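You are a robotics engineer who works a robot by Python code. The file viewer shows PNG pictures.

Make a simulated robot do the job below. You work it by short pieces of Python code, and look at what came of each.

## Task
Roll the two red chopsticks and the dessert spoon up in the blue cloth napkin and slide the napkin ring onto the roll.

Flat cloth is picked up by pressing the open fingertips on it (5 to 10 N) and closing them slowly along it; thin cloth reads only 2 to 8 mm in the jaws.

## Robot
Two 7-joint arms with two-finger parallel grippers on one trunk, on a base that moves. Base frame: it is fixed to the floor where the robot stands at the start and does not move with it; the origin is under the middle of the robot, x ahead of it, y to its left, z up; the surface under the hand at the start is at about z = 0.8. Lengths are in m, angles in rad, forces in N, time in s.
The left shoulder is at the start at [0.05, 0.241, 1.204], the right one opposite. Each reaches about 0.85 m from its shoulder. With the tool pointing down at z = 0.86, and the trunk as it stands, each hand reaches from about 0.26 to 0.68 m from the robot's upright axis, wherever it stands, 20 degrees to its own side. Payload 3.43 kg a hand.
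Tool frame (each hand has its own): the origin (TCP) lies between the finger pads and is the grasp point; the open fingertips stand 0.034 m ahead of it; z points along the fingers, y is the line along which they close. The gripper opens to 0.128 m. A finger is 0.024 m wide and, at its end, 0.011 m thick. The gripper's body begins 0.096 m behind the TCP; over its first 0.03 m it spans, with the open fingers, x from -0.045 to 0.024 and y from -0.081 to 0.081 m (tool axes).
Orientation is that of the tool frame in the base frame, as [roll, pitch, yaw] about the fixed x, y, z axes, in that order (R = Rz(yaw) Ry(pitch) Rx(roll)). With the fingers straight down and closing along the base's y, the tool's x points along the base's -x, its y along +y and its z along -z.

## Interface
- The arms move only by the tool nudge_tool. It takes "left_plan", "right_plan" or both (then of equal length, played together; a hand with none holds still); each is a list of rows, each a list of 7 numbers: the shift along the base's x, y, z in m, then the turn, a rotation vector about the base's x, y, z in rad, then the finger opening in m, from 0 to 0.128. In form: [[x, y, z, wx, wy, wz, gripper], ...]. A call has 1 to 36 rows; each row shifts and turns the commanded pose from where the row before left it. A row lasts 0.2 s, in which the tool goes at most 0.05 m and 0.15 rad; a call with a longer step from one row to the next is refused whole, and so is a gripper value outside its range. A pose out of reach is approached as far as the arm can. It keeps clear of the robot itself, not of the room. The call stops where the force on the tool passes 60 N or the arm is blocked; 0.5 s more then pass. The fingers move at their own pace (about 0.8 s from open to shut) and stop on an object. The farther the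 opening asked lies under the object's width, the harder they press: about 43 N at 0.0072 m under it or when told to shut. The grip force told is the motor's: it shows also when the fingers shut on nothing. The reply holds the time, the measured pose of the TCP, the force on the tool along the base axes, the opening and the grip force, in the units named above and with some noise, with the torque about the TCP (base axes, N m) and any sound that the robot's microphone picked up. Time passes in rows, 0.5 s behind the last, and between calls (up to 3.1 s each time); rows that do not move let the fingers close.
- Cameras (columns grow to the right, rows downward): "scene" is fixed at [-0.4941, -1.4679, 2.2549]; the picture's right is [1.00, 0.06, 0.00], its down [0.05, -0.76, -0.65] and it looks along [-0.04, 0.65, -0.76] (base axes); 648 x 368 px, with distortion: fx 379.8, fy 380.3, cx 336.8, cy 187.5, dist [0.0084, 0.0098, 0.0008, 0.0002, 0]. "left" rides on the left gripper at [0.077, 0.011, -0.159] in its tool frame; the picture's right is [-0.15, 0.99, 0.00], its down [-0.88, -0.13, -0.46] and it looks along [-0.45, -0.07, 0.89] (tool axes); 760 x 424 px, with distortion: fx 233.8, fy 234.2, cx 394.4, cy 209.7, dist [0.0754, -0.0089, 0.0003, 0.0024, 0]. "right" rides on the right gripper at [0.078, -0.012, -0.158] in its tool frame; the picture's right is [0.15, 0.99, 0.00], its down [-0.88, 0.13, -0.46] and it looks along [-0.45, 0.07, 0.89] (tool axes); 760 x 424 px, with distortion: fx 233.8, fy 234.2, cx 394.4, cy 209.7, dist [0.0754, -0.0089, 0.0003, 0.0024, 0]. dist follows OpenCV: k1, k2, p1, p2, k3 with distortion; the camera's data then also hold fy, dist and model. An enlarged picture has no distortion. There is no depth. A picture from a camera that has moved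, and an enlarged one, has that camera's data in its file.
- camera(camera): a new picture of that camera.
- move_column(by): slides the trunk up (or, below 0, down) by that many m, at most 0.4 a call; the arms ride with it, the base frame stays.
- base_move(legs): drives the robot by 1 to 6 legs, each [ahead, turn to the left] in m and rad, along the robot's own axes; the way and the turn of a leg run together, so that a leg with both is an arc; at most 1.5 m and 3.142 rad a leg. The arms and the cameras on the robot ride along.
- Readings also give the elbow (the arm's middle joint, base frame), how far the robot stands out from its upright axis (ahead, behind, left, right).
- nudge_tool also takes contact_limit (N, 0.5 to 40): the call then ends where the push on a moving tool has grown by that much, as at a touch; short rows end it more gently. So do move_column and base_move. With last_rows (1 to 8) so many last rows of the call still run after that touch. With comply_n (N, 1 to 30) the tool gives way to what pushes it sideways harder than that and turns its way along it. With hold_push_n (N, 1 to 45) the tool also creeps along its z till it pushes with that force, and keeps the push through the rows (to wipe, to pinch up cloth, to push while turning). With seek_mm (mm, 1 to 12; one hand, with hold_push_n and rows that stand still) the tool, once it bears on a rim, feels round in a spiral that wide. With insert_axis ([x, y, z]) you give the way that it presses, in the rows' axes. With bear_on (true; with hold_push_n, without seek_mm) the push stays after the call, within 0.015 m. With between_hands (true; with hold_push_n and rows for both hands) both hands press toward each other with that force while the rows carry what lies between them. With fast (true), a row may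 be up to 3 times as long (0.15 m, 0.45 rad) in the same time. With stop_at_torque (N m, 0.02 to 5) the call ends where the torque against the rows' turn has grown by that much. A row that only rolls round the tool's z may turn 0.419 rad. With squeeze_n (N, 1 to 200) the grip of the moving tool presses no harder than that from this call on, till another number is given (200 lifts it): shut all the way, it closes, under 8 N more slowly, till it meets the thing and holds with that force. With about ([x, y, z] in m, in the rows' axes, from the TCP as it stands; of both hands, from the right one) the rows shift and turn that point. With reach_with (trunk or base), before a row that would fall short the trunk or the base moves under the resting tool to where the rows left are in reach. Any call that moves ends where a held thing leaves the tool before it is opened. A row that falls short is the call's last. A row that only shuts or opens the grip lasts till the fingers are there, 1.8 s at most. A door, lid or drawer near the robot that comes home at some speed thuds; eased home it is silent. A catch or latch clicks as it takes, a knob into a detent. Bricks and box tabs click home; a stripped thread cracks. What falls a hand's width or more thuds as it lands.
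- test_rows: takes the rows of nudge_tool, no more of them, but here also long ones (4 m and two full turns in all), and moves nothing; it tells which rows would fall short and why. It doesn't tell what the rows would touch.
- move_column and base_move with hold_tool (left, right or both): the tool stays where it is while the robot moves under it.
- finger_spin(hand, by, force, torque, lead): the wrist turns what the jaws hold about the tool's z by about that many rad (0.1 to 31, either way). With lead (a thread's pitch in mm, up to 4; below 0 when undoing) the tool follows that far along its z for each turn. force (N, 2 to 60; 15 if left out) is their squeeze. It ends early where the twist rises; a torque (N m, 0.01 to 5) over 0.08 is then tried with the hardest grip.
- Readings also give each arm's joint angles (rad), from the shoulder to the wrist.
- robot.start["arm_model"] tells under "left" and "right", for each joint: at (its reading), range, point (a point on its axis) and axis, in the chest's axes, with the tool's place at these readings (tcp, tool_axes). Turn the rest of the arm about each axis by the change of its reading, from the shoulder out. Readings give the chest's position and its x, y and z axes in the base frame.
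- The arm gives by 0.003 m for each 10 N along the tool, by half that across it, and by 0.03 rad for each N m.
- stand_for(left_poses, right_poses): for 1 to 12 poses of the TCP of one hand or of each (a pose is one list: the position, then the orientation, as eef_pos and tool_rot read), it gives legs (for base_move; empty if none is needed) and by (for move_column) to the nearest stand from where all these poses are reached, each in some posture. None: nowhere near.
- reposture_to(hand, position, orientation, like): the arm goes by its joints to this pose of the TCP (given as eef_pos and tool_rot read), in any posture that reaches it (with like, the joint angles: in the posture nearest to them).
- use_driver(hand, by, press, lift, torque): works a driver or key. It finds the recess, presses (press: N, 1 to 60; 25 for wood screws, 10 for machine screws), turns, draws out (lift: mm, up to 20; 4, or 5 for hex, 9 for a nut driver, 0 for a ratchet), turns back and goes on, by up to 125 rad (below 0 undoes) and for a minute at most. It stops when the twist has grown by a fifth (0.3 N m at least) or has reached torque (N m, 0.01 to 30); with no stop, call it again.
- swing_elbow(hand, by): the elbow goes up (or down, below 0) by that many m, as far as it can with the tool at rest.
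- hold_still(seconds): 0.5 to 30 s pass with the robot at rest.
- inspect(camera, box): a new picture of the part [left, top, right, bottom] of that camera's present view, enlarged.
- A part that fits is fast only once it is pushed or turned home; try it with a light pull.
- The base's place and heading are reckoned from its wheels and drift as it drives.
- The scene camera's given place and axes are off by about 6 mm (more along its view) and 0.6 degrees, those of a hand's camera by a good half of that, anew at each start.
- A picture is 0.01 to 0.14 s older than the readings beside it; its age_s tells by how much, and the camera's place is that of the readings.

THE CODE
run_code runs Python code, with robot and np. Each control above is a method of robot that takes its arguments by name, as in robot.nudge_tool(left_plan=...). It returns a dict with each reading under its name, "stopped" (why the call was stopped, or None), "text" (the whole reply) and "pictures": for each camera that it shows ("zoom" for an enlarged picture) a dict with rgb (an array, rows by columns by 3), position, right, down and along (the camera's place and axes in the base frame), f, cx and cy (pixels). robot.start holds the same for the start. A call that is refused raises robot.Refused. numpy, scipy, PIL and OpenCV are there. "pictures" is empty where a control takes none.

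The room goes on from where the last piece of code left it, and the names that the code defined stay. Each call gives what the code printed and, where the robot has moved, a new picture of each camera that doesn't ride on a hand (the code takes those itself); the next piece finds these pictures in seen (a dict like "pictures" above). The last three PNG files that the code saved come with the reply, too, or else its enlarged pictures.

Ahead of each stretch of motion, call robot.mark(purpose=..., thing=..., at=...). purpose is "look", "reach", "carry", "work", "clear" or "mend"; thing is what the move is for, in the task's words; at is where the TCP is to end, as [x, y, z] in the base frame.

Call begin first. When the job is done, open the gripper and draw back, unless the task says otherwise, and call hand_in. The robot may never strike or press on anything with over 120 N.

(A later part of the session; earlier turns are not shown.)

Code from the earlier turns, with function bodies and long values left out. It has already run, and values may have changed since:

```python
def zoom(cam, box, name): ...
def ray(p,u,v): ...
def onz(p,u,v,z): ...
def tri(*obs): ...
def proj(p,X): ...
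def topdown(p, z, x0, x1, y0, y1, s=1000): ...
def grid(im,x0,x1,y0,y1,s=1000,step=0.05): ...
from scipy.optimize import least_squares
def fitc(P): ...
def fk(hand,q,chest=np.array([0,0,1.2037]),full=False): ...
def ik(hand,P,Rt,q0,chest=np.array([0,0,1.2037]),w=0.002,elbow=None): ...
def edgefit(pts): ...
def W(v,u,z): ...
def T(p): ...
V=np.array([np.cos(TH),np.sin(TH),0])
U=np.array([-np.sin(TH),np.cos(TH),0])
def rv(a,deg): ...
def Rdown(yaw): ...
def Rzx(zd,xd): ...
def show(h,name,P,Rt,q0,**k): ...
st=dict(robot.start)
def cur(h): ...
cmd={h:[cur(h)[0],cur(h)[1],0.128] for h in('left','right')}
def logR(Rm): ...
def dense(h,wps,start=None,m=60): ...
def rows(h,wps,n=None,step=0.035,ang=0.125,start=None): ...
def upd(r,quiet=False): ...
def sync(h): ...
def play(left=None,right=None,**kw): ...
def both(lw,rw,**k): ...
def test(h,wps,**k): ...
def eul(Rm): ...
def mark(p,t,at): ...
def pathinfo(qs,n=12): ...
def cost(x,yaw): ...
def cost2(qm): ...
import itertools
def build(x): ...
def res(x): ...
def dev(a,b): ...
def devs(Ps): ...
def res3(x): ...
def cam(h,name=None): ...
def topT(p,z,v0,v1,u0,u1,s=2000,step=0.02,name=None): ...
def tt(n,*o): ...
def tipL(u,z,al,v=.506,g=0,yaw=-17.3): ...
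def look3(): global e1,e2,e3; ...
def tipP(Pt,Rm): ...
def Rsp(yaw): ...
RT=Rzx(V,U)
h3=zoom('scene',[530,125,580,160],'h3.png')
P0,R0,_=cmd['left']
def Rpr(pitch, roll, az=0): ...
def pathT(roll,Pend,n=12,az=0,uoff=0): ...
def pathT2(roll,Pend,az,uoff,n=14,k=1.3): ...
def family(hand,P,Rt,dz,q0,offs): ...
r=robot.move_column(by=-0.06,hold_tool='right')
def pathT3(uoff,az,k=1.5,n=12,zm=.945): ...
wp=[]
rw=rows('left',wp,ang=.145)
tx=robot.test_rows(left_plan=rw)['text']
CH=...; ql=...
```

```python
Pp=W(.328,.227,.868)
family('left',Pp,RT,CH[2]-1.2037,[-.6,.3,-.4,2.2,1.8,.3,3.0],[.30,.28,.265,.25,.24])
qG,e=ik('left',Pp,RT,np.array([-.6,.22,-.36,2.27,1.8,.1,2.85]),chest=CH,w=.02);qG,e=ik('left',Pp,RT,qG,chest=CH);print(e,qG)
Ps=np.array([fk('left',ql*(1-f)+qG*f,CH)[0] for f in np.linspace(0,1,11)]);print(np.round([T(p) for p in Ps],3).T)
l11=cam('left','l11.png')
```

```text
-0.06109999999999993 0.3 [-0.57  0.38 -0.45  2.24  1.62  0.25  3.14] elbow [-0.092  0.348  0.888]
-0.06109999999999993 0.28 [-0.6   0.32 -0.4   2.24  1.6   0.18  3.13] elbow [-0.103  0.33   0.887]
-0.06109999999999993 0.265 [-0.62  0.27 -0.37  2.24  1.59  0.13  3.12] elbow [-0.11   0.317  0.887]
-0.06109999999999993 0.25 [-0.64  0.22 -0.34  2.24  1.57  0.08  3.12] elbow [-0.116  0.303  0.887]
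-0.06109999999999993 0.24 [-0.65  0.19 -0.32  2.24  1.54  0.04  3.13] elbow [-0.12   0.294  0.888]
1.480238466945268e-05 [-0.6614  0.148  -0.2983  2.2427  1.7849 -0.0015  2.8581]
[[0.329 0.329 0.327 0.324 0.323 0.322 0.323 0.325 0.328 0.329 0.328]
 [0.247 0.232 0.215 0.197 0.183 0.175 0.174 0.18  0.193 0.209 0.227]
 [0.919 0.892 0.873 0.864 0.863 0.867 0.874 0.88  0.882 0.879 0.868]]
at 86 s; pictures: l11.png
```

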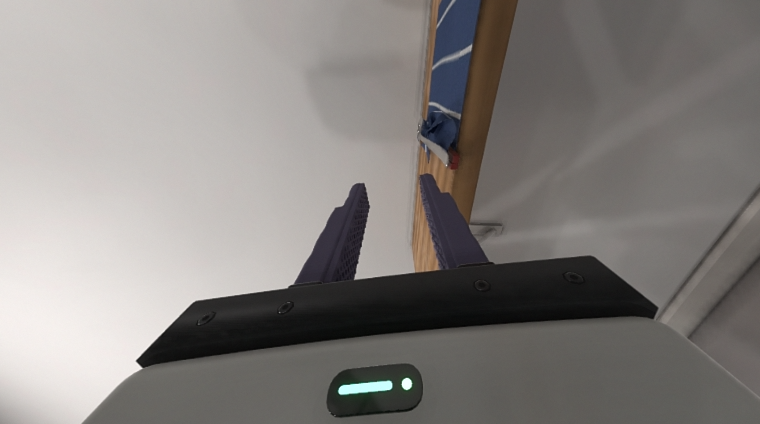

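```python
l11z=zoom('left',[400,100,480,185],'k0.png')
Pp=W(.33,.227,.882)
def f(q):
    p,r,pts=fk('left',q,CH,True);return np.r_[p-Pp,.3*logR(r@RT.T),.3*(pts[3]@U-.255)]
qG=least_squares(f,np.array([-.6,.25,-.36,2.27,2.0,.12,2.7])).x;print(qG)
Ps=np.array([fk('left',ql*(1-f_)+qG*f_,CH)[0] for f_ in np.linspace(0,1,11)]);print(np.round([T(p) for p in Ps],3).T)
try:
    r=robot.reposture_to(hand='left',position=[float(x) for x in Pp],orientation=eul(RT),like=[float(x) for x in qG])
    cmd['left'][0],cmd['left'][1]=Pp,RT;upd(r)
except robot.Refused as e: print('refused',e)
l12=cam('left','l12.png');k1=zoom('left',[340,130,450,220],'k1.png')
```

```text
[-0.6264  0.2327 -0.3534  2.287   2.0726  0.1063  2.6096]
[[0.329 0.328 0.325 0.322 0.319 0.319 0.321 0.324 0.327 0.33  0.33 ]
 [0.247 0.227 0.204 0.184 0.169 0.163 0.166 0.177 0.194 0.212 0.227]
 [0.919 0.893 0.878 0.875 0.881 0.891 0.902 0.909 0.909 0.9   0.882]]
refused it found no way there; nothing moved
at 86 s; pictures: scene, k0.png, l12.png, k1.png
```

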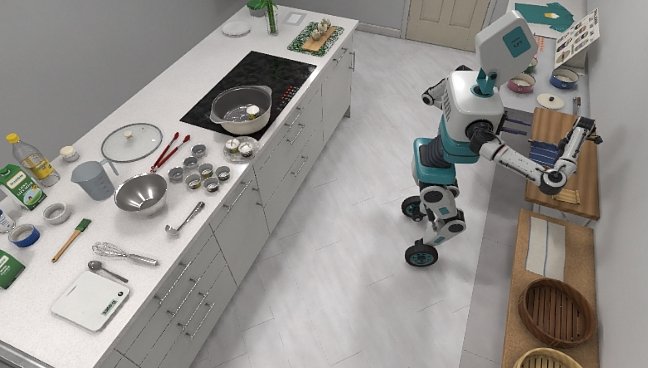

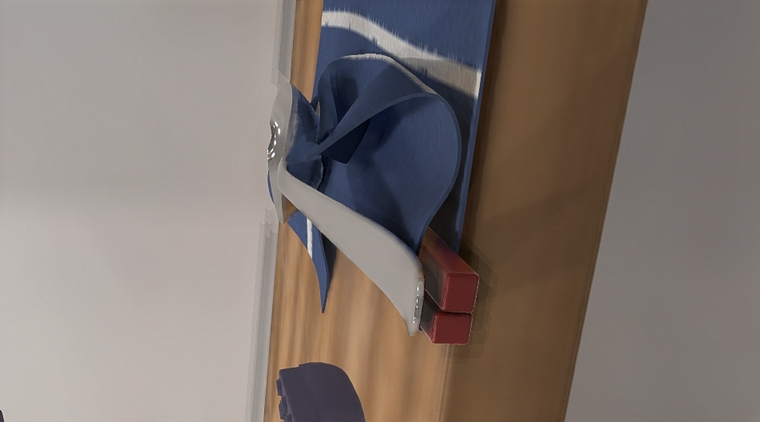

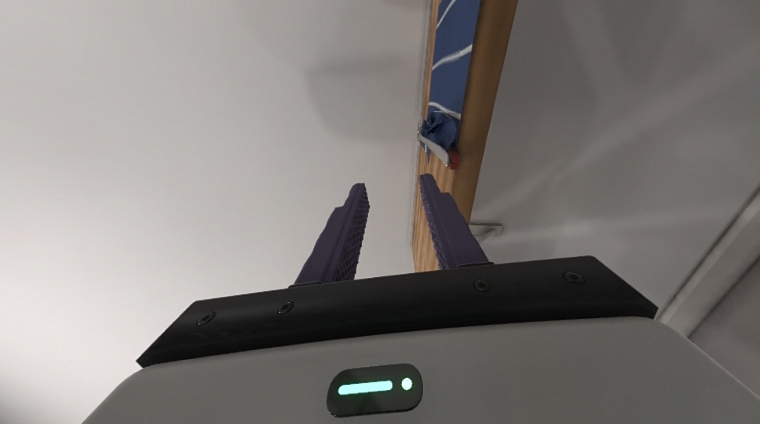

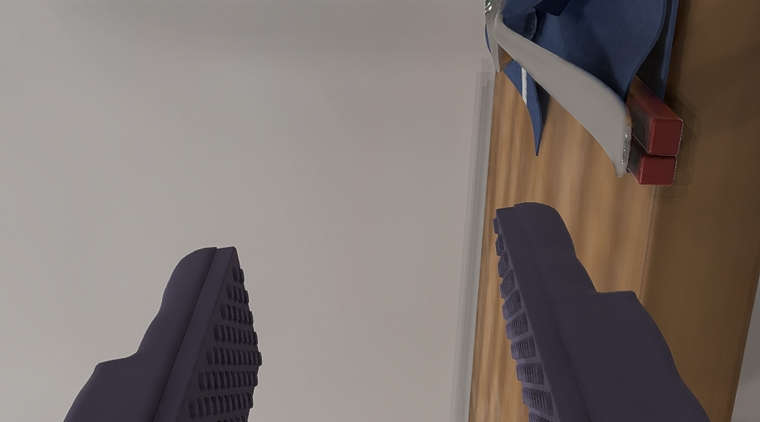

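```python
def rollrows(deg,n,axis=V,g=.046,shift=np.zeros(3)):
    return [[*map(float,shift/n),*map(float,np.array(axis)*np.radians(deg)/n),g]]*n
res_=[]
for um,zm,az in itertools.product((.26,.30),(.875,.89,.905),(0,-8)):
    wp=[(W(.33,um,zm),Rpr(90,-310,az),.046),(W(.33,um,zm),Rpr(90,-380,az),.046),(W(.33,um,zm),Rpr(90,-450,az),.046),(W(.335,.227,.878),Rpr(90,-450),.046),(W(.365,.227,.869),Rpr(90,-450),.046)]
    rw=rows('left',wp,step=.02,ang=.145);print(um,zm,az,len(rw),robot.test_rows(left_plan=rw)['text'][:190])
```

```text
0.26 0.875 0 24 left hand would fall short: row 20, 21, 22, 23, 24 (row 20: the arm would meet the robot's body; short by 0.0 m and 0.122 rad; another posture of the arm reaches the last pose; with reach_wi
0.26 0.875 -8 24 every row is in reach
0.26 0.89 0 24 left hand would fall short: row 19, 20, 21, 22, 23, 24 (row 19: the arm would meet the robot's body; short by 0.0 m and 0.14 rad; another posture of the arm reaches the last pose; with reach
0.26 0.89 -8 25 left hand would fall short: row 20, 21, 22, 23, 24, 25 (row 20: the arm would meet the robot's body; short by 0.0 m and 0.14 rad; another posture of the arm reaches the last pose; with reach
0.26 0.905 0 25 left hand would fall short: row 18, 19, 20, 21, 23, 24, 25 (row 18: the arm would meet the robot's body; short by 0.0 m and 0.087 rad; another posture of the arm reaches the last pose; with 
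0.26 0.905 -8 25 left hand would fall short: row 19, 20, 21, 22, 23, 25 (row 19: the arm would meet the robot's body; short by 0.0 m and 0.14 rad; another posture of the arm reaches the last pose; with reach
0.3 0.875 0 27 left hand would fall short: row 21, 22, 25, 26, 27 (row 21: the arm would meet the robot's body; short by 0.0 m and 0.14 rad; another posture of the arm reaches the last pose; with reach_wit
0.3 0.875 -8 27 left hand would fall short: row 17, 18, 19, 20, 21 (row 17: joint 7 at its end (1 is at the shoulder); short by 0.001 m and 0.07 rad; another posture of the arm reaches the last pose; with r
0.3 0.89 0 27 left hand would fall short: row 20, 21, 22, 25, 26, 27 (row 20: the arm would meet the robot's body; short by 0.0 m and 0.14 rad; another posture of the arm reaches the last pose; with reach
0.3 0.89 -8 27 left hand would fall short: row 26 (row 26: the arm would meet the robot's body; short by 0.004 m and 0.0 rad; another posture of the arm reaches the last pose; with reach_with the robot loo
0.3 0.905 0 27 left hand would fall short: row 19, 20, 21, 22, 26, 27 (row 19: the arm would meet the robot's body; short by 0.0 m and 0.14 rad; another posture of the arm reaches the last pose; with reach
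0.3 0.905 -8 27 left hand would fall short: row 19, 20, 21, 22, 26, 27 (row 19: the arm would meet the robot's body; short by 0.0 m and 0.122 rad; another posture of the arm reaches the last pose; with reac
at 86 s; pictures: scene
```

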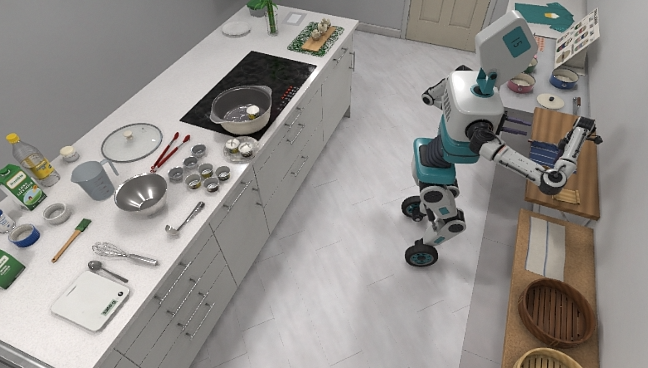

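```python
um,zm,az=.26,.875,-8
app=[(W(.33,um,zm),Rpr(90,-310,az),.046),(W(.33,um,zm),Rpr(90,-380,az),.046),(W(.33,um,zm),Rpr(90,-450,az),.046),(W(.335,.227,.878),Rpr(90,-450),.046),(W(.365,.227,.869),Rpr(90,-450),.046)]
for ut,zt,pt,azt in ((.227,.90,90,0),(.25,.90,93,0),(.25,.90,93,-4),(.27,.90,93,0),(.25,.905,94,-8)):
    tw=[(W(.365,.227+(ut-.227)*min(1,a/270),.869+(zt-.869)*min(1,a/90)),Rpr(90+(pt-90)*min(1,a/270),-450+a,azt*min(1,a/270)),0) for a in (45,90,180,270,360,450,520)]
    r1_=rows('left',app,step=.03,ang=.26);r2_=rows('left',tw,n=36-len(r1_),start=list(app[-1]))
    print(ut,zt,pt,azt,len(r1_),robot.test_rows(left_plan=r1_+r2_)['text'][:220])
```

```text
0.227 0.9 90 0 14 left hand would fall short: row 31, 32, 33, 34, 35, 36 (row 31: joint 3, 7 at its end (1 is at the shoulder); short by 0.001 m and 0.244 rad; another posture of the arm reaches the last pose; with reach_with the robot lo
0.25 0.9 93 0 14 left hand would fall short: row 31, 32, 33, 34, 35, 36 (row 31: joint 3, 7 at its end (1 is at the shoulder); short by 0.0 m and 0.227 rad; another posture of the arm reaches the last pose; with reach_with the robot look
0.25 0.9 93 -4 14 left hand would fall short: row 31, 32, 33, 34, 35, 36 (row 31: joint 3, 7 at its end (1 is at the shoulder); short by 0.001 m and 0.209 rad; another posture of the arm reaches the last pose; with reach_with the robot lo
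0.27 0.9 93 0 14 left hand would fall short: row 31, 32, 33, 34, 35, 36 (row 31: joint 3, 7 at its end (1 is at the shoulder); short by 0.001 m and 0.209 rad; another posture of the arm reaches the last pose; with reach_with the robot lo
0.25 0.905 94 -8 14 left hand would fall short: row 31, 32, 33, 34, 35, 36 (row 31: joint 3, 7 at its end (1 is at the shoulder); short by 0.001 m and 0.175 rad; another posture of the arm reaches the last pose; with reach_with the robot lo
at 86 s; pictures: scene
```

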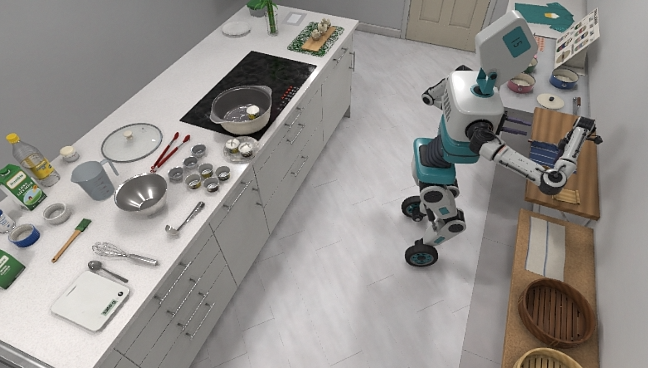

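```python
def twirlwp(a0,a1,ut,zt,p1,p2,azt,da=30,sw=(400,480),roll0=-450):
    out=[]
    for a in np.arange(a0+da,a1+1e-6,da):
        pt=np.interp(a,[0,200,sw[0],sw[1]],[90,p1,p1,p2])
        out.append((W(.365,np.interp(a,[0,120,300],[.227,.215,ut]),np.interp(a,[0,100],[.869,zt])),Rpr(pt,roll0+a,np.interp(a,[120,300],[0,azt])),0))
    return out
r1_=rows('left',app,step=.03,ang=.26)
for ut,azt,p1,p2 in itertools.product((.25,.28),(0,-6),(94.5,96.5),(92,)):
    tw=twirlwp(0,520,ut,.897,p1,p2,azt,da=40)
    r2_=rows('left',tw,n=36-len(r1_),start=list(app[-1]))
    print(ut,azt,p1,p2,robot.test_rows(left_plan=r1_+r2_)['text'][:170])
```

```text
0.25 0 94.5 92 left hand would fall short: row 31, 32, 33, 34, 35, 36 (row 31: joint 3, 7 at its end (1 is at the shoulder); short by 0.002 m and 0.209 rad; another posture of the arm r
0.25 0 96.5 92 left hand would fall short: row 31, 32, 33, 34, 35, 36 (row 31: joint 3, 7 at its end (1 is at the shoulder); short by 0.001 m and 0.209 rad; another posture of the arm r
0.25 -6 94.5 92 left hand would fall short: row 31, 32, 33, 34, 35, 36 (row 31: joint 3, 7 at its end (1 is at the shoulder); short by 0.001 m and 0.175 rad; another posture of the arm r
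0.25 -6 96.5 92 left hand would fall short: row 31, 32, 33, 34, 35, 36 (row 31: joint 3, 7 at its end (1 is at the shoulder); short by 0.001 m and 0.175 rad; another posture of the arm r
0.28 0 94.5 92 left hand would fall short: row 31, 32, 33, 34, 35, 36 (row 31: joint 3, 7 at its end (1 is at the shoulder); short by 0.001 m and 0.175 rad; another posture of the arm r
0.28 0 96.5 92 left hand would fall short: row 31, 32, 33, 34, 35, 36 (row 31: joint 3, 7 at its end (1 is at the shoulder); short by 0.002 m and 0.157 rad; another posture of the arm r
0.28 -6 94.5 92 left hand would fall short: row 31, 32, 33, 34, 35, 36 (row 31: joint 3, 7 at its end (1 is at the shoulder); short by 0.001 m and 0.122 rad; another posture of the arm r
0.28 -6 96.5 92 every row is in reach
at 86 s; pictures: scene
```

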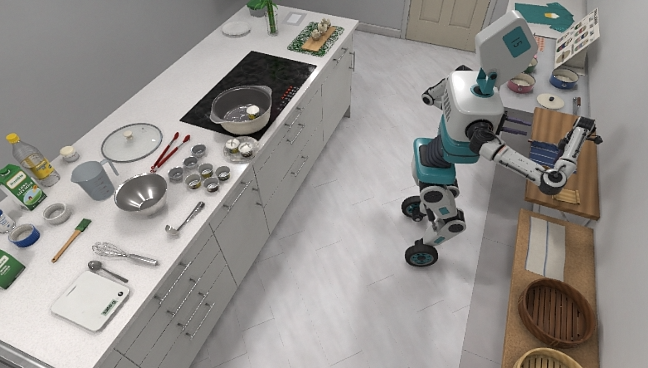

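```python
rw=rows('left',app[:-1]+[(W(.338,.227,.872),Rpr(90,-450),.04)],step=.02,ang=.145)
tx=robot.test_rows(left_plan=rw)['text'];print(len(rw),tx)
if 'every' in tx:
    play(left=rw)
    l12=cam('left','l12.png');k1=zoom('left',[330,120,450,220],'k1.png');h2=zoom('right',[20,120,160,260],'h2.png')
```

```text
23 every row is in reach
t 91.4 stopped None
  left vuz [0.3386 0.2289 0.8719] cmd-meas [-0.6 -1.9  0.1] rot 0.5 g 0.0396 gf 0.1 F [0.1 0.3 0.4] q [-0.6   0.23 -0.35  2.24  2.    0.09  2.7 ]
  right vuz [ 0.4839 -0.062   0.9891] cmd-meas [-0.1 -0.   0.5] rot 0.0 g 0.0896 gf 0.0 F [-0.3 -0.1  0. ] q [ 1.52  0.81 -1.23  1.85  1.62 -1.87 -1.76]
at 91 s; pictures: scene, l12.png, k1.png, h2.png
```

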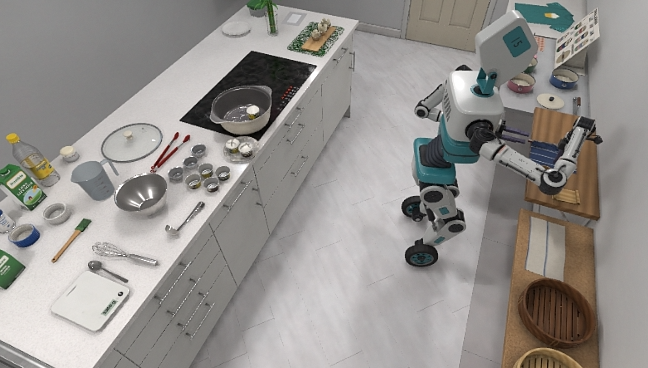

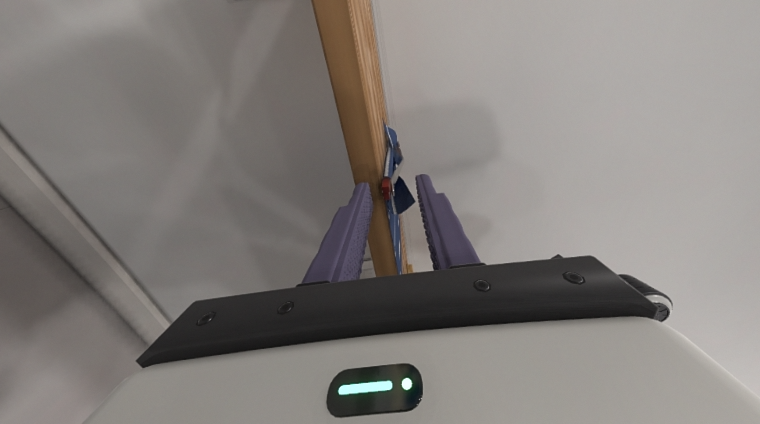

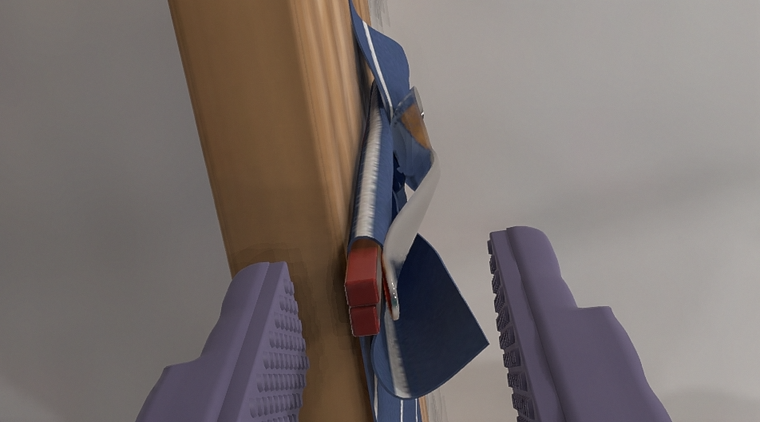

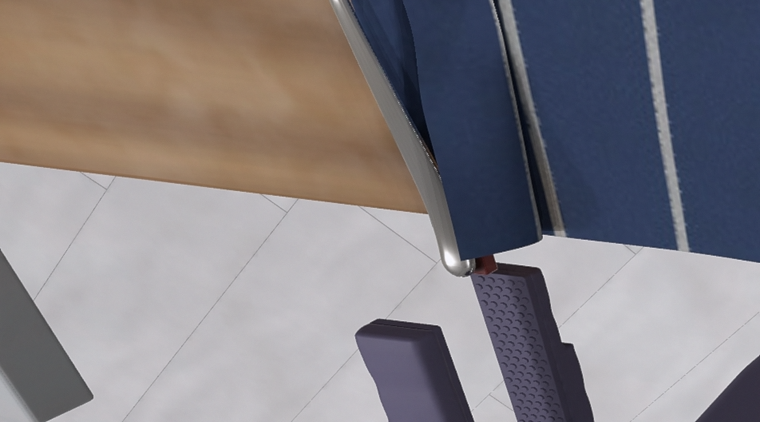

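```python
tt('right chop',(l11z,462,293),(k1,365,321));tt('left chop',(l11z,455,328),(k1,361,292));tt('handle',(l11z,416,305),(k1,395,300))
P,Rm,g=cur('left')
for n,Xl in (('lower tip',[.012,-g/2,.034]),('upper tip',[.012,g/2,.034])): print(n,proj(k1,P+Rm@np.array(Xl)),T(P+Rm@np.array(Xl)))
print('table edge',T(onz(h2,0,161,.861)),T(onz(h2,425,212,.861)),'lower finger',T(onz(h2,528,266,.852)))
```

```text
right chop [0.379  0.2209 0.864 ] [0.0009, 0.0009]
left chop [0.3797 0.2275 0.8641] [0.0008, 0.0008]
handle [0.3814 0.2239 0.8711] [0.001, 0.001]
lower tip [294.3511 251.7239] [0.3726 0.2406 0.852 ]
upper tip [488.5687 223.8271] [0.3727 0.2409 0.8916]
table edge [0.3986 0.4033 0.861 ] [0.3994 0.2418 0.861 ] lower finger [0.3736 0.214  0.852 ]
at 91 s; pictures: none, as the robot has not moved
```

```python
Pc=W(.366,.2235,.866)
rw=rows('left',[(W(.352,.224,.867),RT,.04),(Pc,RT,.034)],step=.008)
print(robot.test_rows(left_plan=rw)['text'])
play(left=rw,contact_limit=4)
k1=zoom('left',[330,120,450,220],'k1.png')
play(left=[[0,0,0,0,0,0,0]],squeeze_n=25)
k2=zoom('left',[330,120,450,220],'k2.png');h2=zoom('right',[0,0,220,260],'h2.png')
```

```text
every row is in reach
t 93.5 stopped None
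  left vuz [0.3665 0.224  0.8644] cmd-meas [-0.5 -0.5  1.6] rot 0.4 g 0.0387 gf 0.1 F [ 0.1 -0.6 -0.9] q [-0.48  0.24 -0.41  2.17  2.04  0.16  2.68]
  right vuz [ 0.4839 -0.062   0.9891] cmd-meas [-0.1 -0.   0.5] rot 0.0 g 0.0896 gf 0.0 F [-0.2 -0.3  0.3] q [ 1.52  0.81 -1.23  1.85  1.62 -1.87 -1.76]
t 98.7 stopped None
  left vuz [0.3665 0.2241 0.8646] cmd-meas [-0.5 -0.6  1.4] rot 0.4 g 0.0087 gf 27.1 F [-1.   0.1  1.2] q [-0.48  0.24 -0.41  2.17  2.04  0.16  2.68]
  right vuz [ 0.4839 -0.062   0.9891] cmd-meas [-0.1 -0.   0.5] rot 0.0 g 0.0896 gf 0.2 F [-0.8 -0.4  0. ] q [ 1.52  0.81 -1.23  1.85  1.62 -1.87 -1.76]
at 100 s; pictures: scene, k1.png, k2.png, h2.png
```

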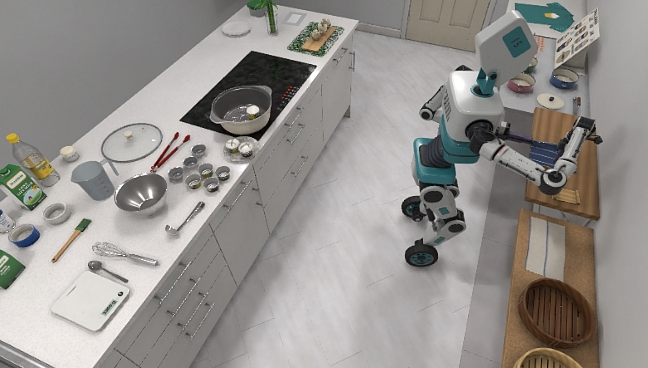

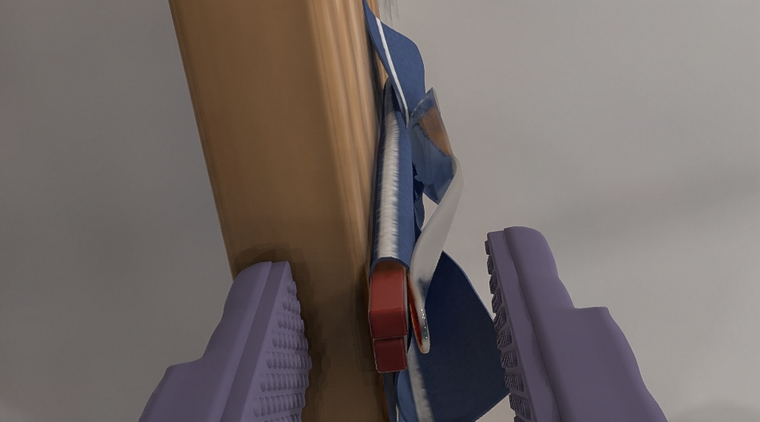

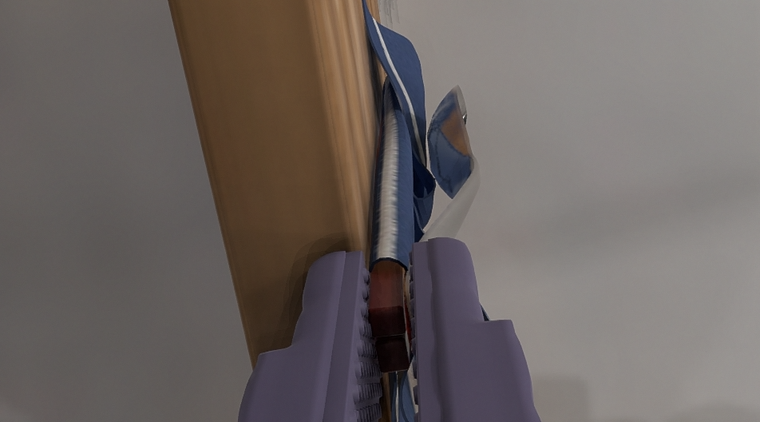

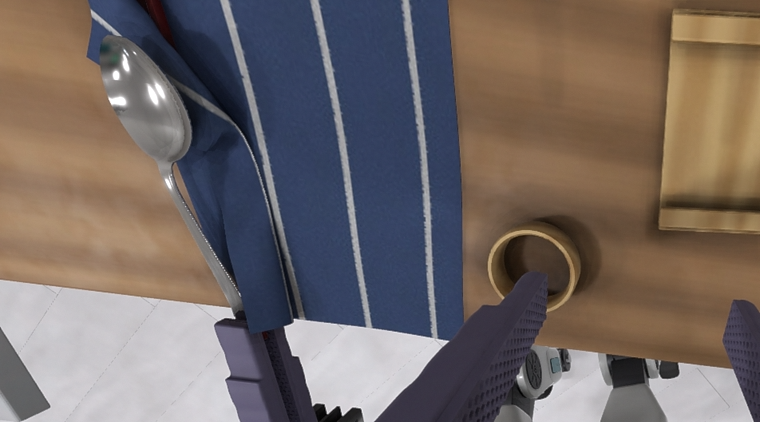

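```python
def twpose(a,ut=.265,azt=-6,p1=96.5,p2=92,sw=(400,480),zt=.893):
    pt=np.interp(a,[0,45,150,300,sw[0],sw[1]],[90,90.5,95.5,p1,p1,p2])
    u=np.interp(a,[0,40,150,200,330],[.2235,.221,.203,.207,ut]);zz=np.interp(a,[0,45,90,140,sw[0],sw[1]],[.866,.869,.880,zt,zt,zt+.012])
    return (W(.366,u,zz),Rpr(pt,-450+a,np.interp(a,[150,330],[0,azt])),0)
mark('work','blue cloth napkin',twpose(540)[0])
rw=rows('left',[twpose(a) for a in range(20,201,20)],ang=.145)
print(len(rw),robot.test_rows(left_plan=rw)['text'])
play(left=rw)
def look():
    global k2,h2,h3
    k2=zoom('left',[310,100,470,260],'k2.png');h2=zoom('right',[0,0,240,260],'h2.png');h3=zoom('scene',[520,120,595,175],'h3.png')
look()
```

```text
25 every row is in reach
t 107.0 stopped None
  left vuz [0.3665 0.2094 0.8923] cmd-meas [-0.5 -2.4  0.7] rot 0.2 g 0.0087 gf 27.5 F [-0.6  0.2 -1.4] q [-0.18  0.6  -0.82  2.17  1.67  0.6  -0.24]
  right vuz [ 0.4844 -0.062   0.9905] cmd-meas [-0.6 -0.1 -0.9] rot 0.0 g 0.0896 gf 0.1 F [0.7 0.4 0.5] q [ 1.52  0.81 -1.23  1.85  1.62 -1.87 -1.76]
at 108 s; pictures: scene, k2.png, h2.png, h3.png
```

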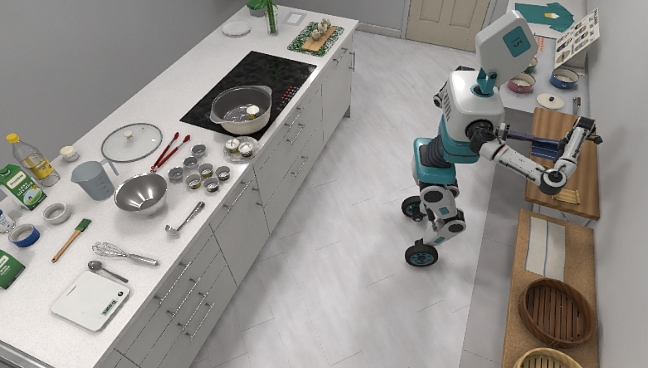

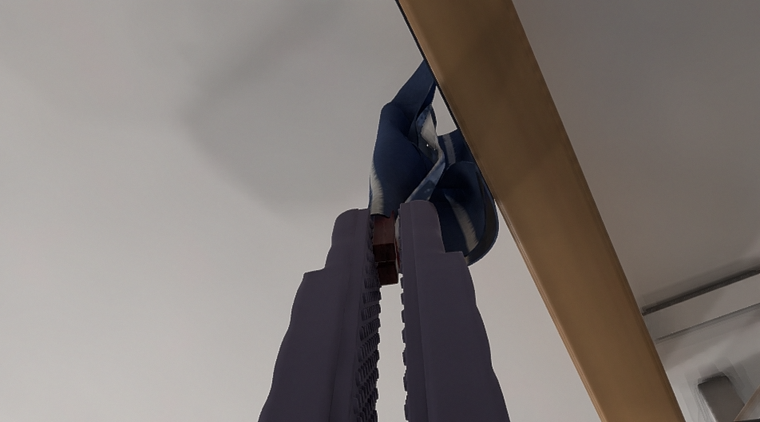

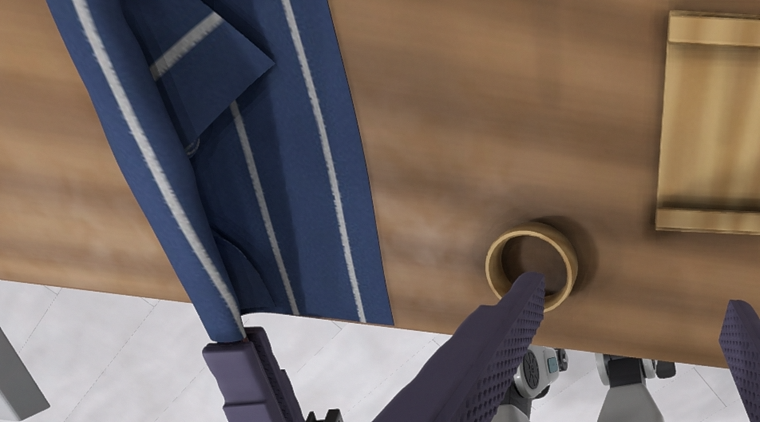

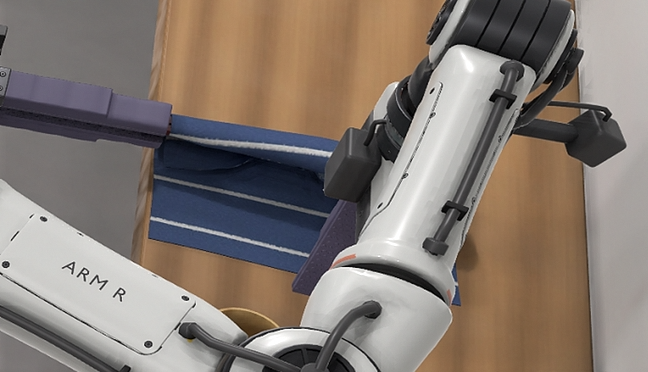

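```python
RG=Rpr(45,0)
ringc=W(.4725,.004,.876)
gring=ringc+0.010*RG[:,2]+0.003*RG[:,0]-0.034*RG[:,2]
print(T(RG[:,0]),T(RG[:,2]),T(gring))
rwp=[(W(.44,-.03,.975),Rpr(25,0),.09),(gring-0.075*RG[:,2],RG,.09)]
lwp=[twpose(a) for a in range(220,321,20)]
a,b=both(lwp,rwp,ang=.145)
print(len(a),robot.test_rows(left_plan=a,right_plan=b)['text'])
```

```text
[0.7071 0.     0.7071] [ 0.7071 -0.     -0.7071] [0.4577 0.004  0.8951]
15 every row is in reach
at 108 s; pictures: scene
```

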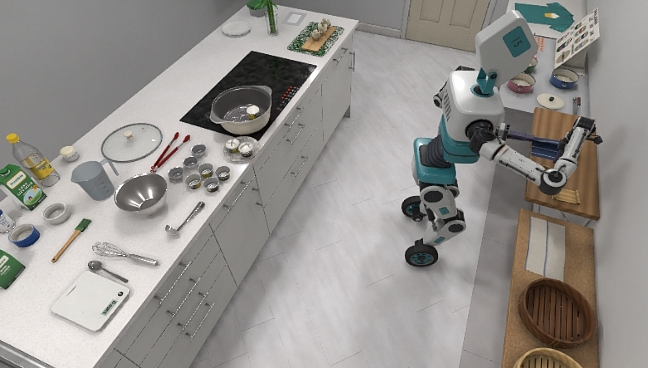

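```python
play(a,b)
r13=cam('right','r13.png');k2=zoom('left',[310,100,470,260],'k2.png');h3=zoom('scene',[520,120,595,175],'h3.png')
```

```text
t 111.2 stopped None
  left vuz [0.3654 0.2625 0.8934] cmd-meas [ 0.6 -2.  -0.4] rot 0.3 g 0.0087 gf 27.0 F [ 0.3 -0.5 -0.3] q [-0.09  0.86 -0.82  2.17  1.62  0.6  -2.  ]
  right vuz [0.4055 0.0042 0.9481] cmd-meas [-0.8 -0.2  0. ] rot 0.3 g 0.0896 gf 0.1 F [-0.3 -0.   0.3] q [ 1.78  0.39 -1.84  2.44  1.   -1.87 -0.78]
at 114 s; pictures: scene, r13.png, k2.png, h3.png
```

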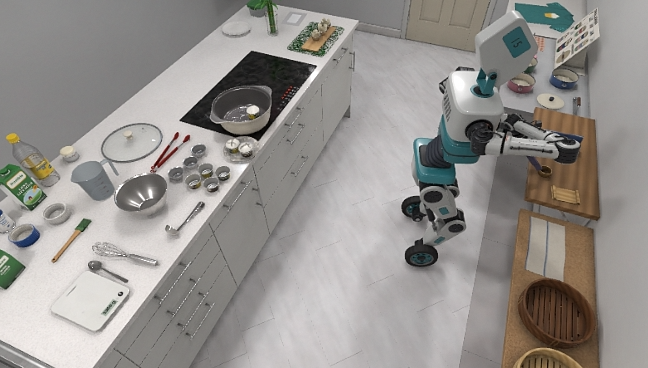

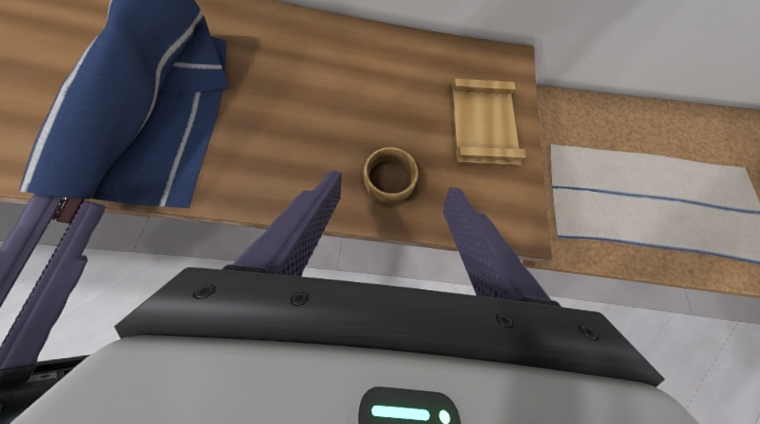

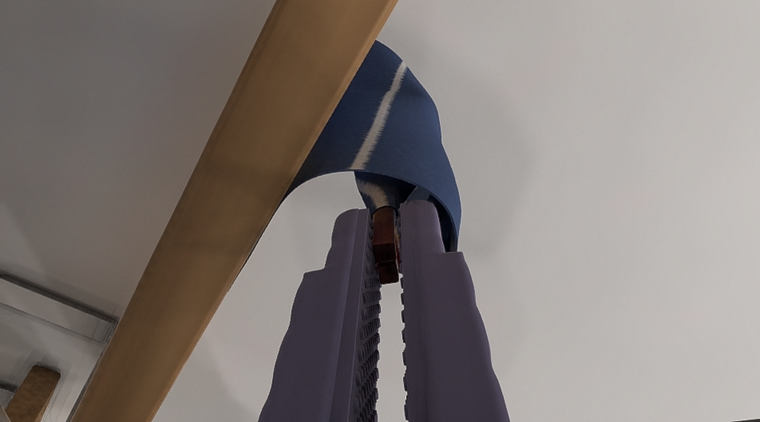

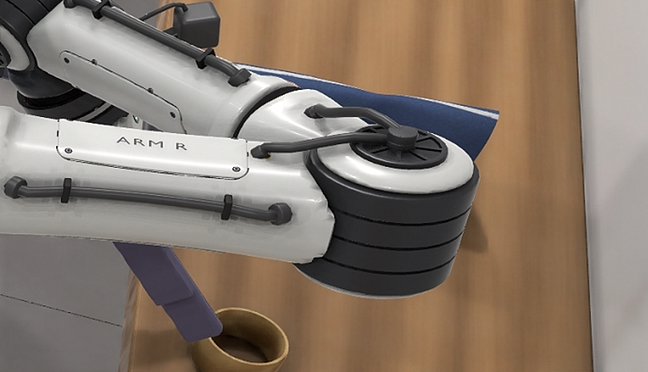

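```python
UR=.256
wp=[(W(.366,.260,.884),Rpr(94,-450+340,-3.5),0),(W(.366,UR,.873),Rpr(91.2,-450+356,-.7),0),(W(.366,UR,.8685),Rpr(90,-450+360,0),0)]
rw=rows('left',wp,step=.006,ang=.12)
print(len(rw),robot.test_rows(left_plan=rw)['text'])
play(left=rw)
def look():
    global k2,h2,h3
    k2=zoom('left',[320,100,460,240],'k2.png');h2=zoom('right',[0,0,260,260],'h2.png')
look()
```

```text
7 every row is in reach
t 116.8 stopped None
  left vuz [0.3647 0.258  0.8681] cmd-meas [ 1.3 -2.   0.4] rot 0.4 g 0.0087 gf 26.4 F [ 0.4  0.3 -0.2] q [-0.06  0.81 -0.9   2.18  1.88  0.72 -3.  ]
  right vuz [0.4053 0.0045 0.9482] cmd-meas [-0.6 -0.5 -0.1] rot 0.2 g 0.0896 gf 0.1 F [ 0.9  0.1 -0.6] q [ 1.78  0.38 -1.84  2.44  1.   -1.87 -0.78]
at 118 s; pictures: scene, k2.png, h2.png
```

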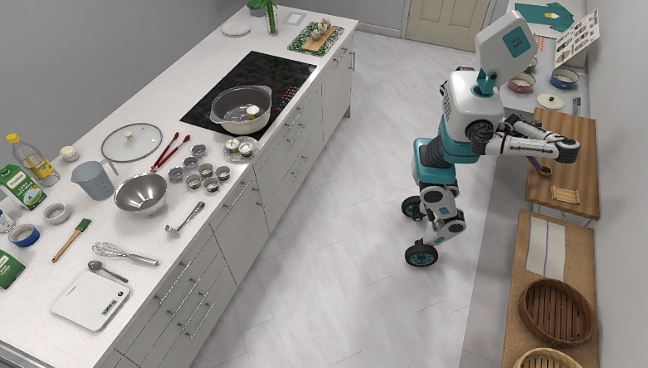

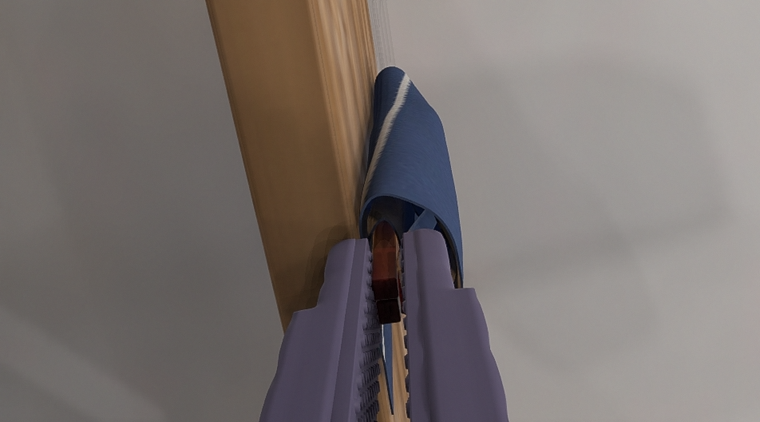

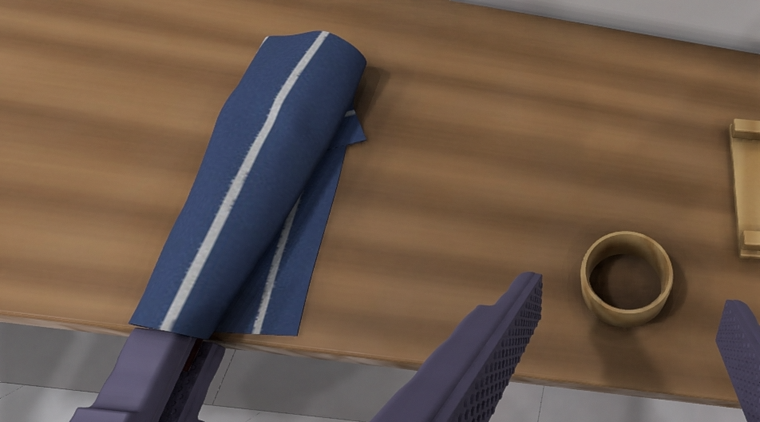

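```python
play(left=[[0,0,-.0015,0,0,0,.006],[0,0,0,0,0,0,.012],[0,0,0,0,0,0,.018],[*map(float,-V*.003),0,0,0,.026],[*map(float,-V*.004),0,0,0,.034]])
look()
```

```text
t 121.7 stopped None
  left vuz [0.3581 0.2591 0.8677] cmd-meas [ 0.9 -3.1 -0.7] rot 0.4 g 0.0346 gf 0.1 F [-0.6  0.8 -0.4] q [-0.08  0.83 -0.91  2.2   1.86  0.73 -2.97]
  right vuz [0.4052 0.0044 0.9483] cmd-meas [-0.5 -0.4 -0.2] rot 0.2 g 0.0896 gf 0.1 F [ 0.7 -0.3 -0.2] q [ 1.78  0.38 -1.84  2.44  1.   -1.87 -0.78]
at 122 s; pictures: scene, k2.png, h2.png
```

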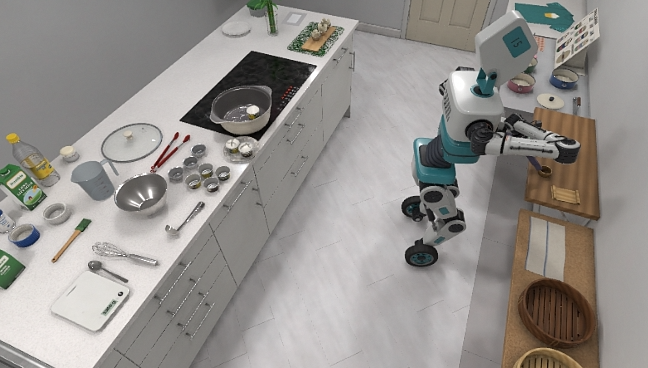

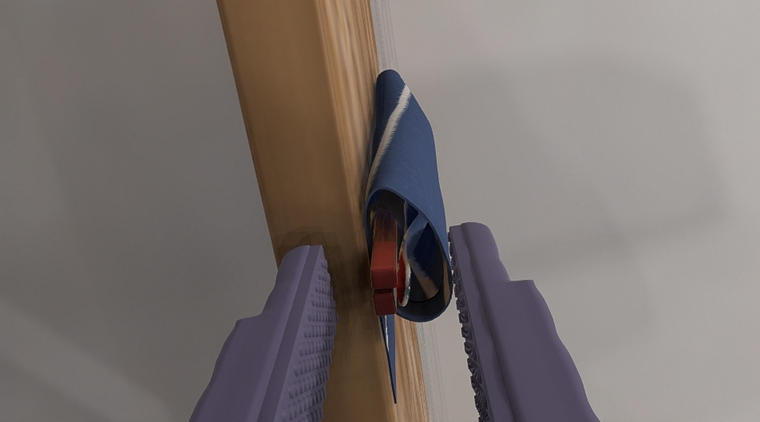

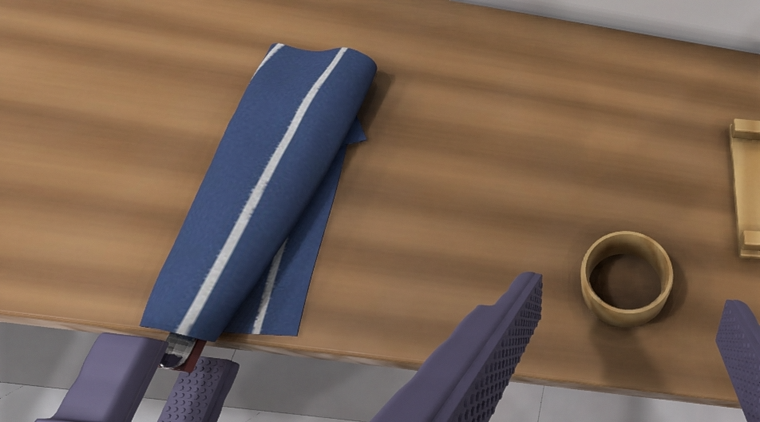

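```python
mark('reach','chopsticks and dessert spoon',W(.366,.258,.868))
wp=[(W(.356,.257,.868),Rpr(90,-90-a),.04) for a in (90,180,270)]
rw=rows('left',wp,ang=.145)
tw=[(W(.366,.257,.868),Rpr(90,-360),0)]+[(W(.366,.257,.885),Rpr(93,-360+a),0) for a in (90,180,270)]
print(len(rw),robot.test_rows(left_plan=rows('left',wp+tw,ang=.3))['text'])
rw=[[*map(float,(wp[0][0]-cmd['left'][0])),*map(float,-V*np.radians(8)),.04]]+rollrows(-262,16,g=.04)
print(robot.test_rows(left_plan=rw)['text'])
```

```text
33 every row is in reach
every row is in reach
at 122 s; pictures: scene
```

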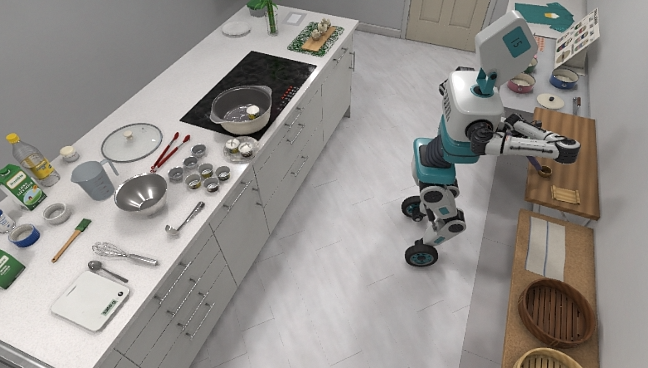

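```python
rw=[[*map(float,(wp[0][0]-cmd['left'][0])),*map(float,-V*np.radians(8)),.042]]+rollrows(-262,20,g=.042)
play(left=rw)
k3=zoom('left',[330,130,450,250],'k3.png');h2=zoom('right',[0,0,260,260],'h2.png')
```

```text
t 126.4 stopped None
  left vuz [0.3553 0.2592 0.8676] cmd-meas [ 0.7 -2.2  0.4] rot 0.6 g 0.0424 gf 0.1 F [-0.4 -0.3  0.1] q [-0.52  0.27 -0.29  2.2   2.29  0.08  0.94]
  right vuz [0.4053 0.0045 0.9483] cmd-meas [-0.6 -0.5 -0.2] rot 0.2 g 0.0896 gf 0.0 F [-0.5 -0.8  0.2] q [ 1.78  0.38 -1.84  2.44  1.   -1.87 -0.78]
at 126 s; pictures: scene, k3.png, h2.png
```

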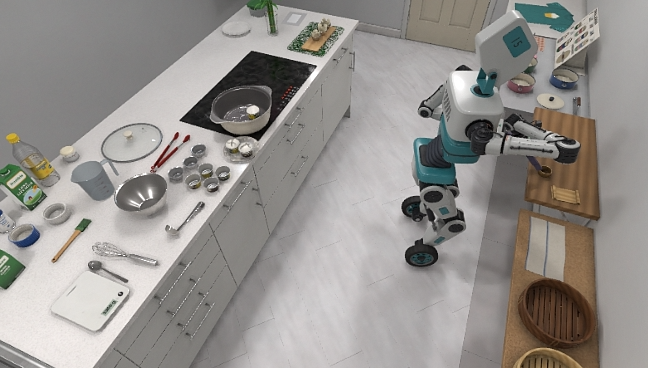

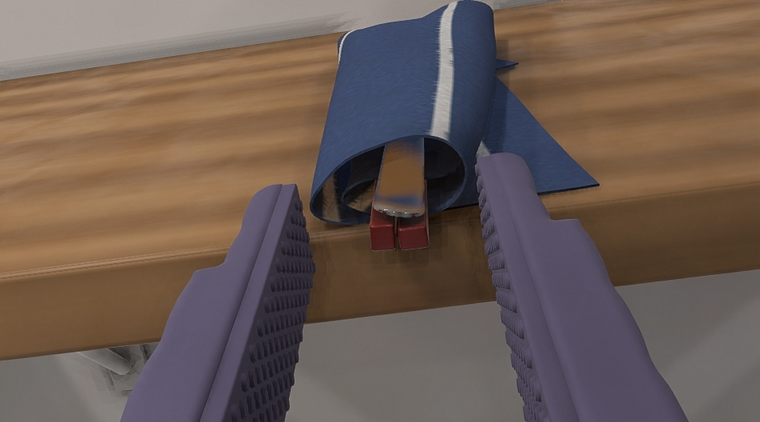

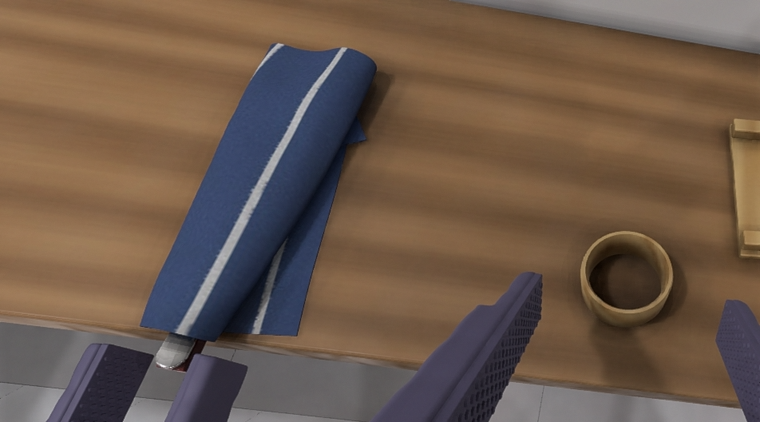

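```python
o,d=ray(k3,400,237);X=o+d*((0.3785-o@V)/(d@V));print(T(X));tt('ends',(k3,400,237),(k2,385,293))
P,Rm,g=cur('left');print(proj(k3,P+Rm@np.array([0,0,.0235])))
us=T(X)[1]
Pc=W(.3645,us-0.002,.868)
rw=rows('left',[(Pc,Rpr(90,-360),.03)],step=.005)
play(left=rw)
play(left=[[0,0,0,0,0,0,0]],squeeze_n=40)
k3=zoom('left',[330,130,450,250],'k3.png');h2=zoom('right',[0,0,260,260],'h2.png')
```

```text
[0.3785 0.259  0.8656]
ends [0.3776 0.2582 0.8648] [0.0014, 0.0014]
[397.5899 229.2092]
t 127.2 stopped None
  left vuz [0.3638 0.2601 0.8678] cmd-meas [ 0.7 -3.1  0.2] rot 0.2 g 0.0304 gf 0.0 F [ 0.2 -0.3  0.2] q [-0.48  0.29 -0.31  2.19  2.29  0.11  0.94]
  right vuz [0.4053 0.0045 0.9483] cmd-meas [-0.6 -0.5 -0.2] rot 0.2 g 0.0896 gf 0.0 F [ 0.6  0.  -0.3] q [ 1.78  0.38 -1.84  2.44  1.   -1.87 -0.78]
t 127.7 stopped None
  left vuz [0.3637 0.26   0.8672] cmd-meas [ 0.8 -3.1  0.8] rot 0.1 g 0.0113 gf 44.0 F [0.3 0.1 0.3] q [-0.48  0.29 -0.31  2.18  2.29  0.11  0.94]
  right vuz [0.4052 0.0044 0.9483] cmd-meas [-0.5 -0.4 -0.2] rot 0.2 g 0.0896 gf 0.0 F [ 0.5  0.1 -0.2] q [ 1.78  0.38 -1.84  2.44  1.   -1.87 -0.78]
at 128 s; pictures: scene, k3.png, h2.png
```

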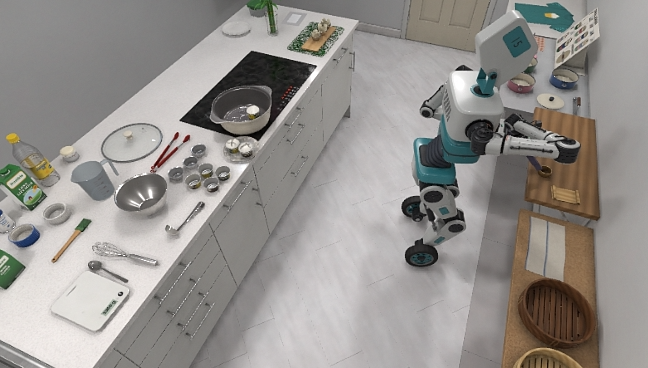

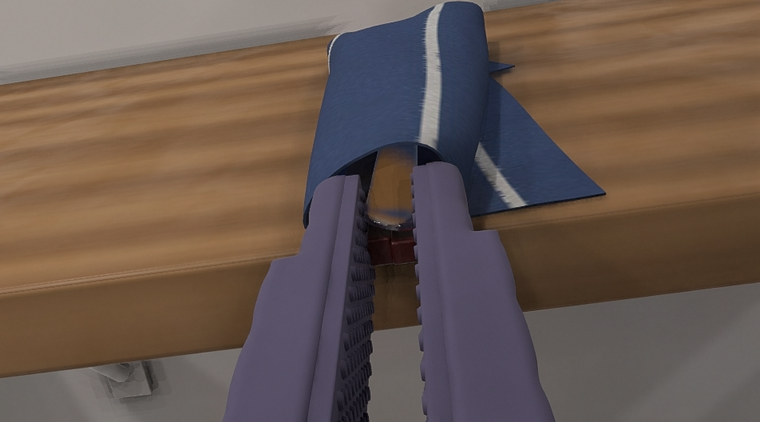

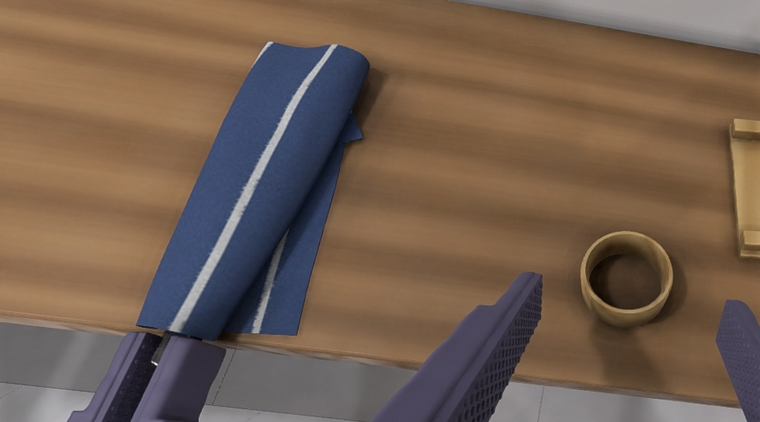

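```python
def tw2(a,ut,azt,p1,zt=.880,aend=360):
    k=np.interp(a,[0,30,120,aend-100,aend-20],[0,.2,1,1,1])
    return (W(.3645,np.interp(a,[0,150],[.257,ut]),.868+(zt-.868)*k),Rpr(90+(p1-90)*k,-360+a,np.interp(a,[0,150],[0,azt])),0)
for ut,azt,p1 in itertools.product((.257,.28),(0,-5),(94.5,96.5)):
    rw=rows('left',[tw2(a,ut,azt,p1) for a in range(20,381,20)],n=36)
    print(ut,azt,p1,robot.test_rows(left_plan=rw)['text'][:150])
```

```text
0.257 0 94.5 every row is in reach
0.257 0 96.5 every row is in reach
0.257 -5 94.5 every row is in reach
0.257 -5 96.5 every row is in reach
0.28 0 94.5 every row is in reach
0.28 0 96.5 every row is in reach
0.28 -5 94.5 every row is in reach
0.28 -5 96.5 every row is in reach
at 128 s; pictures: scene
```

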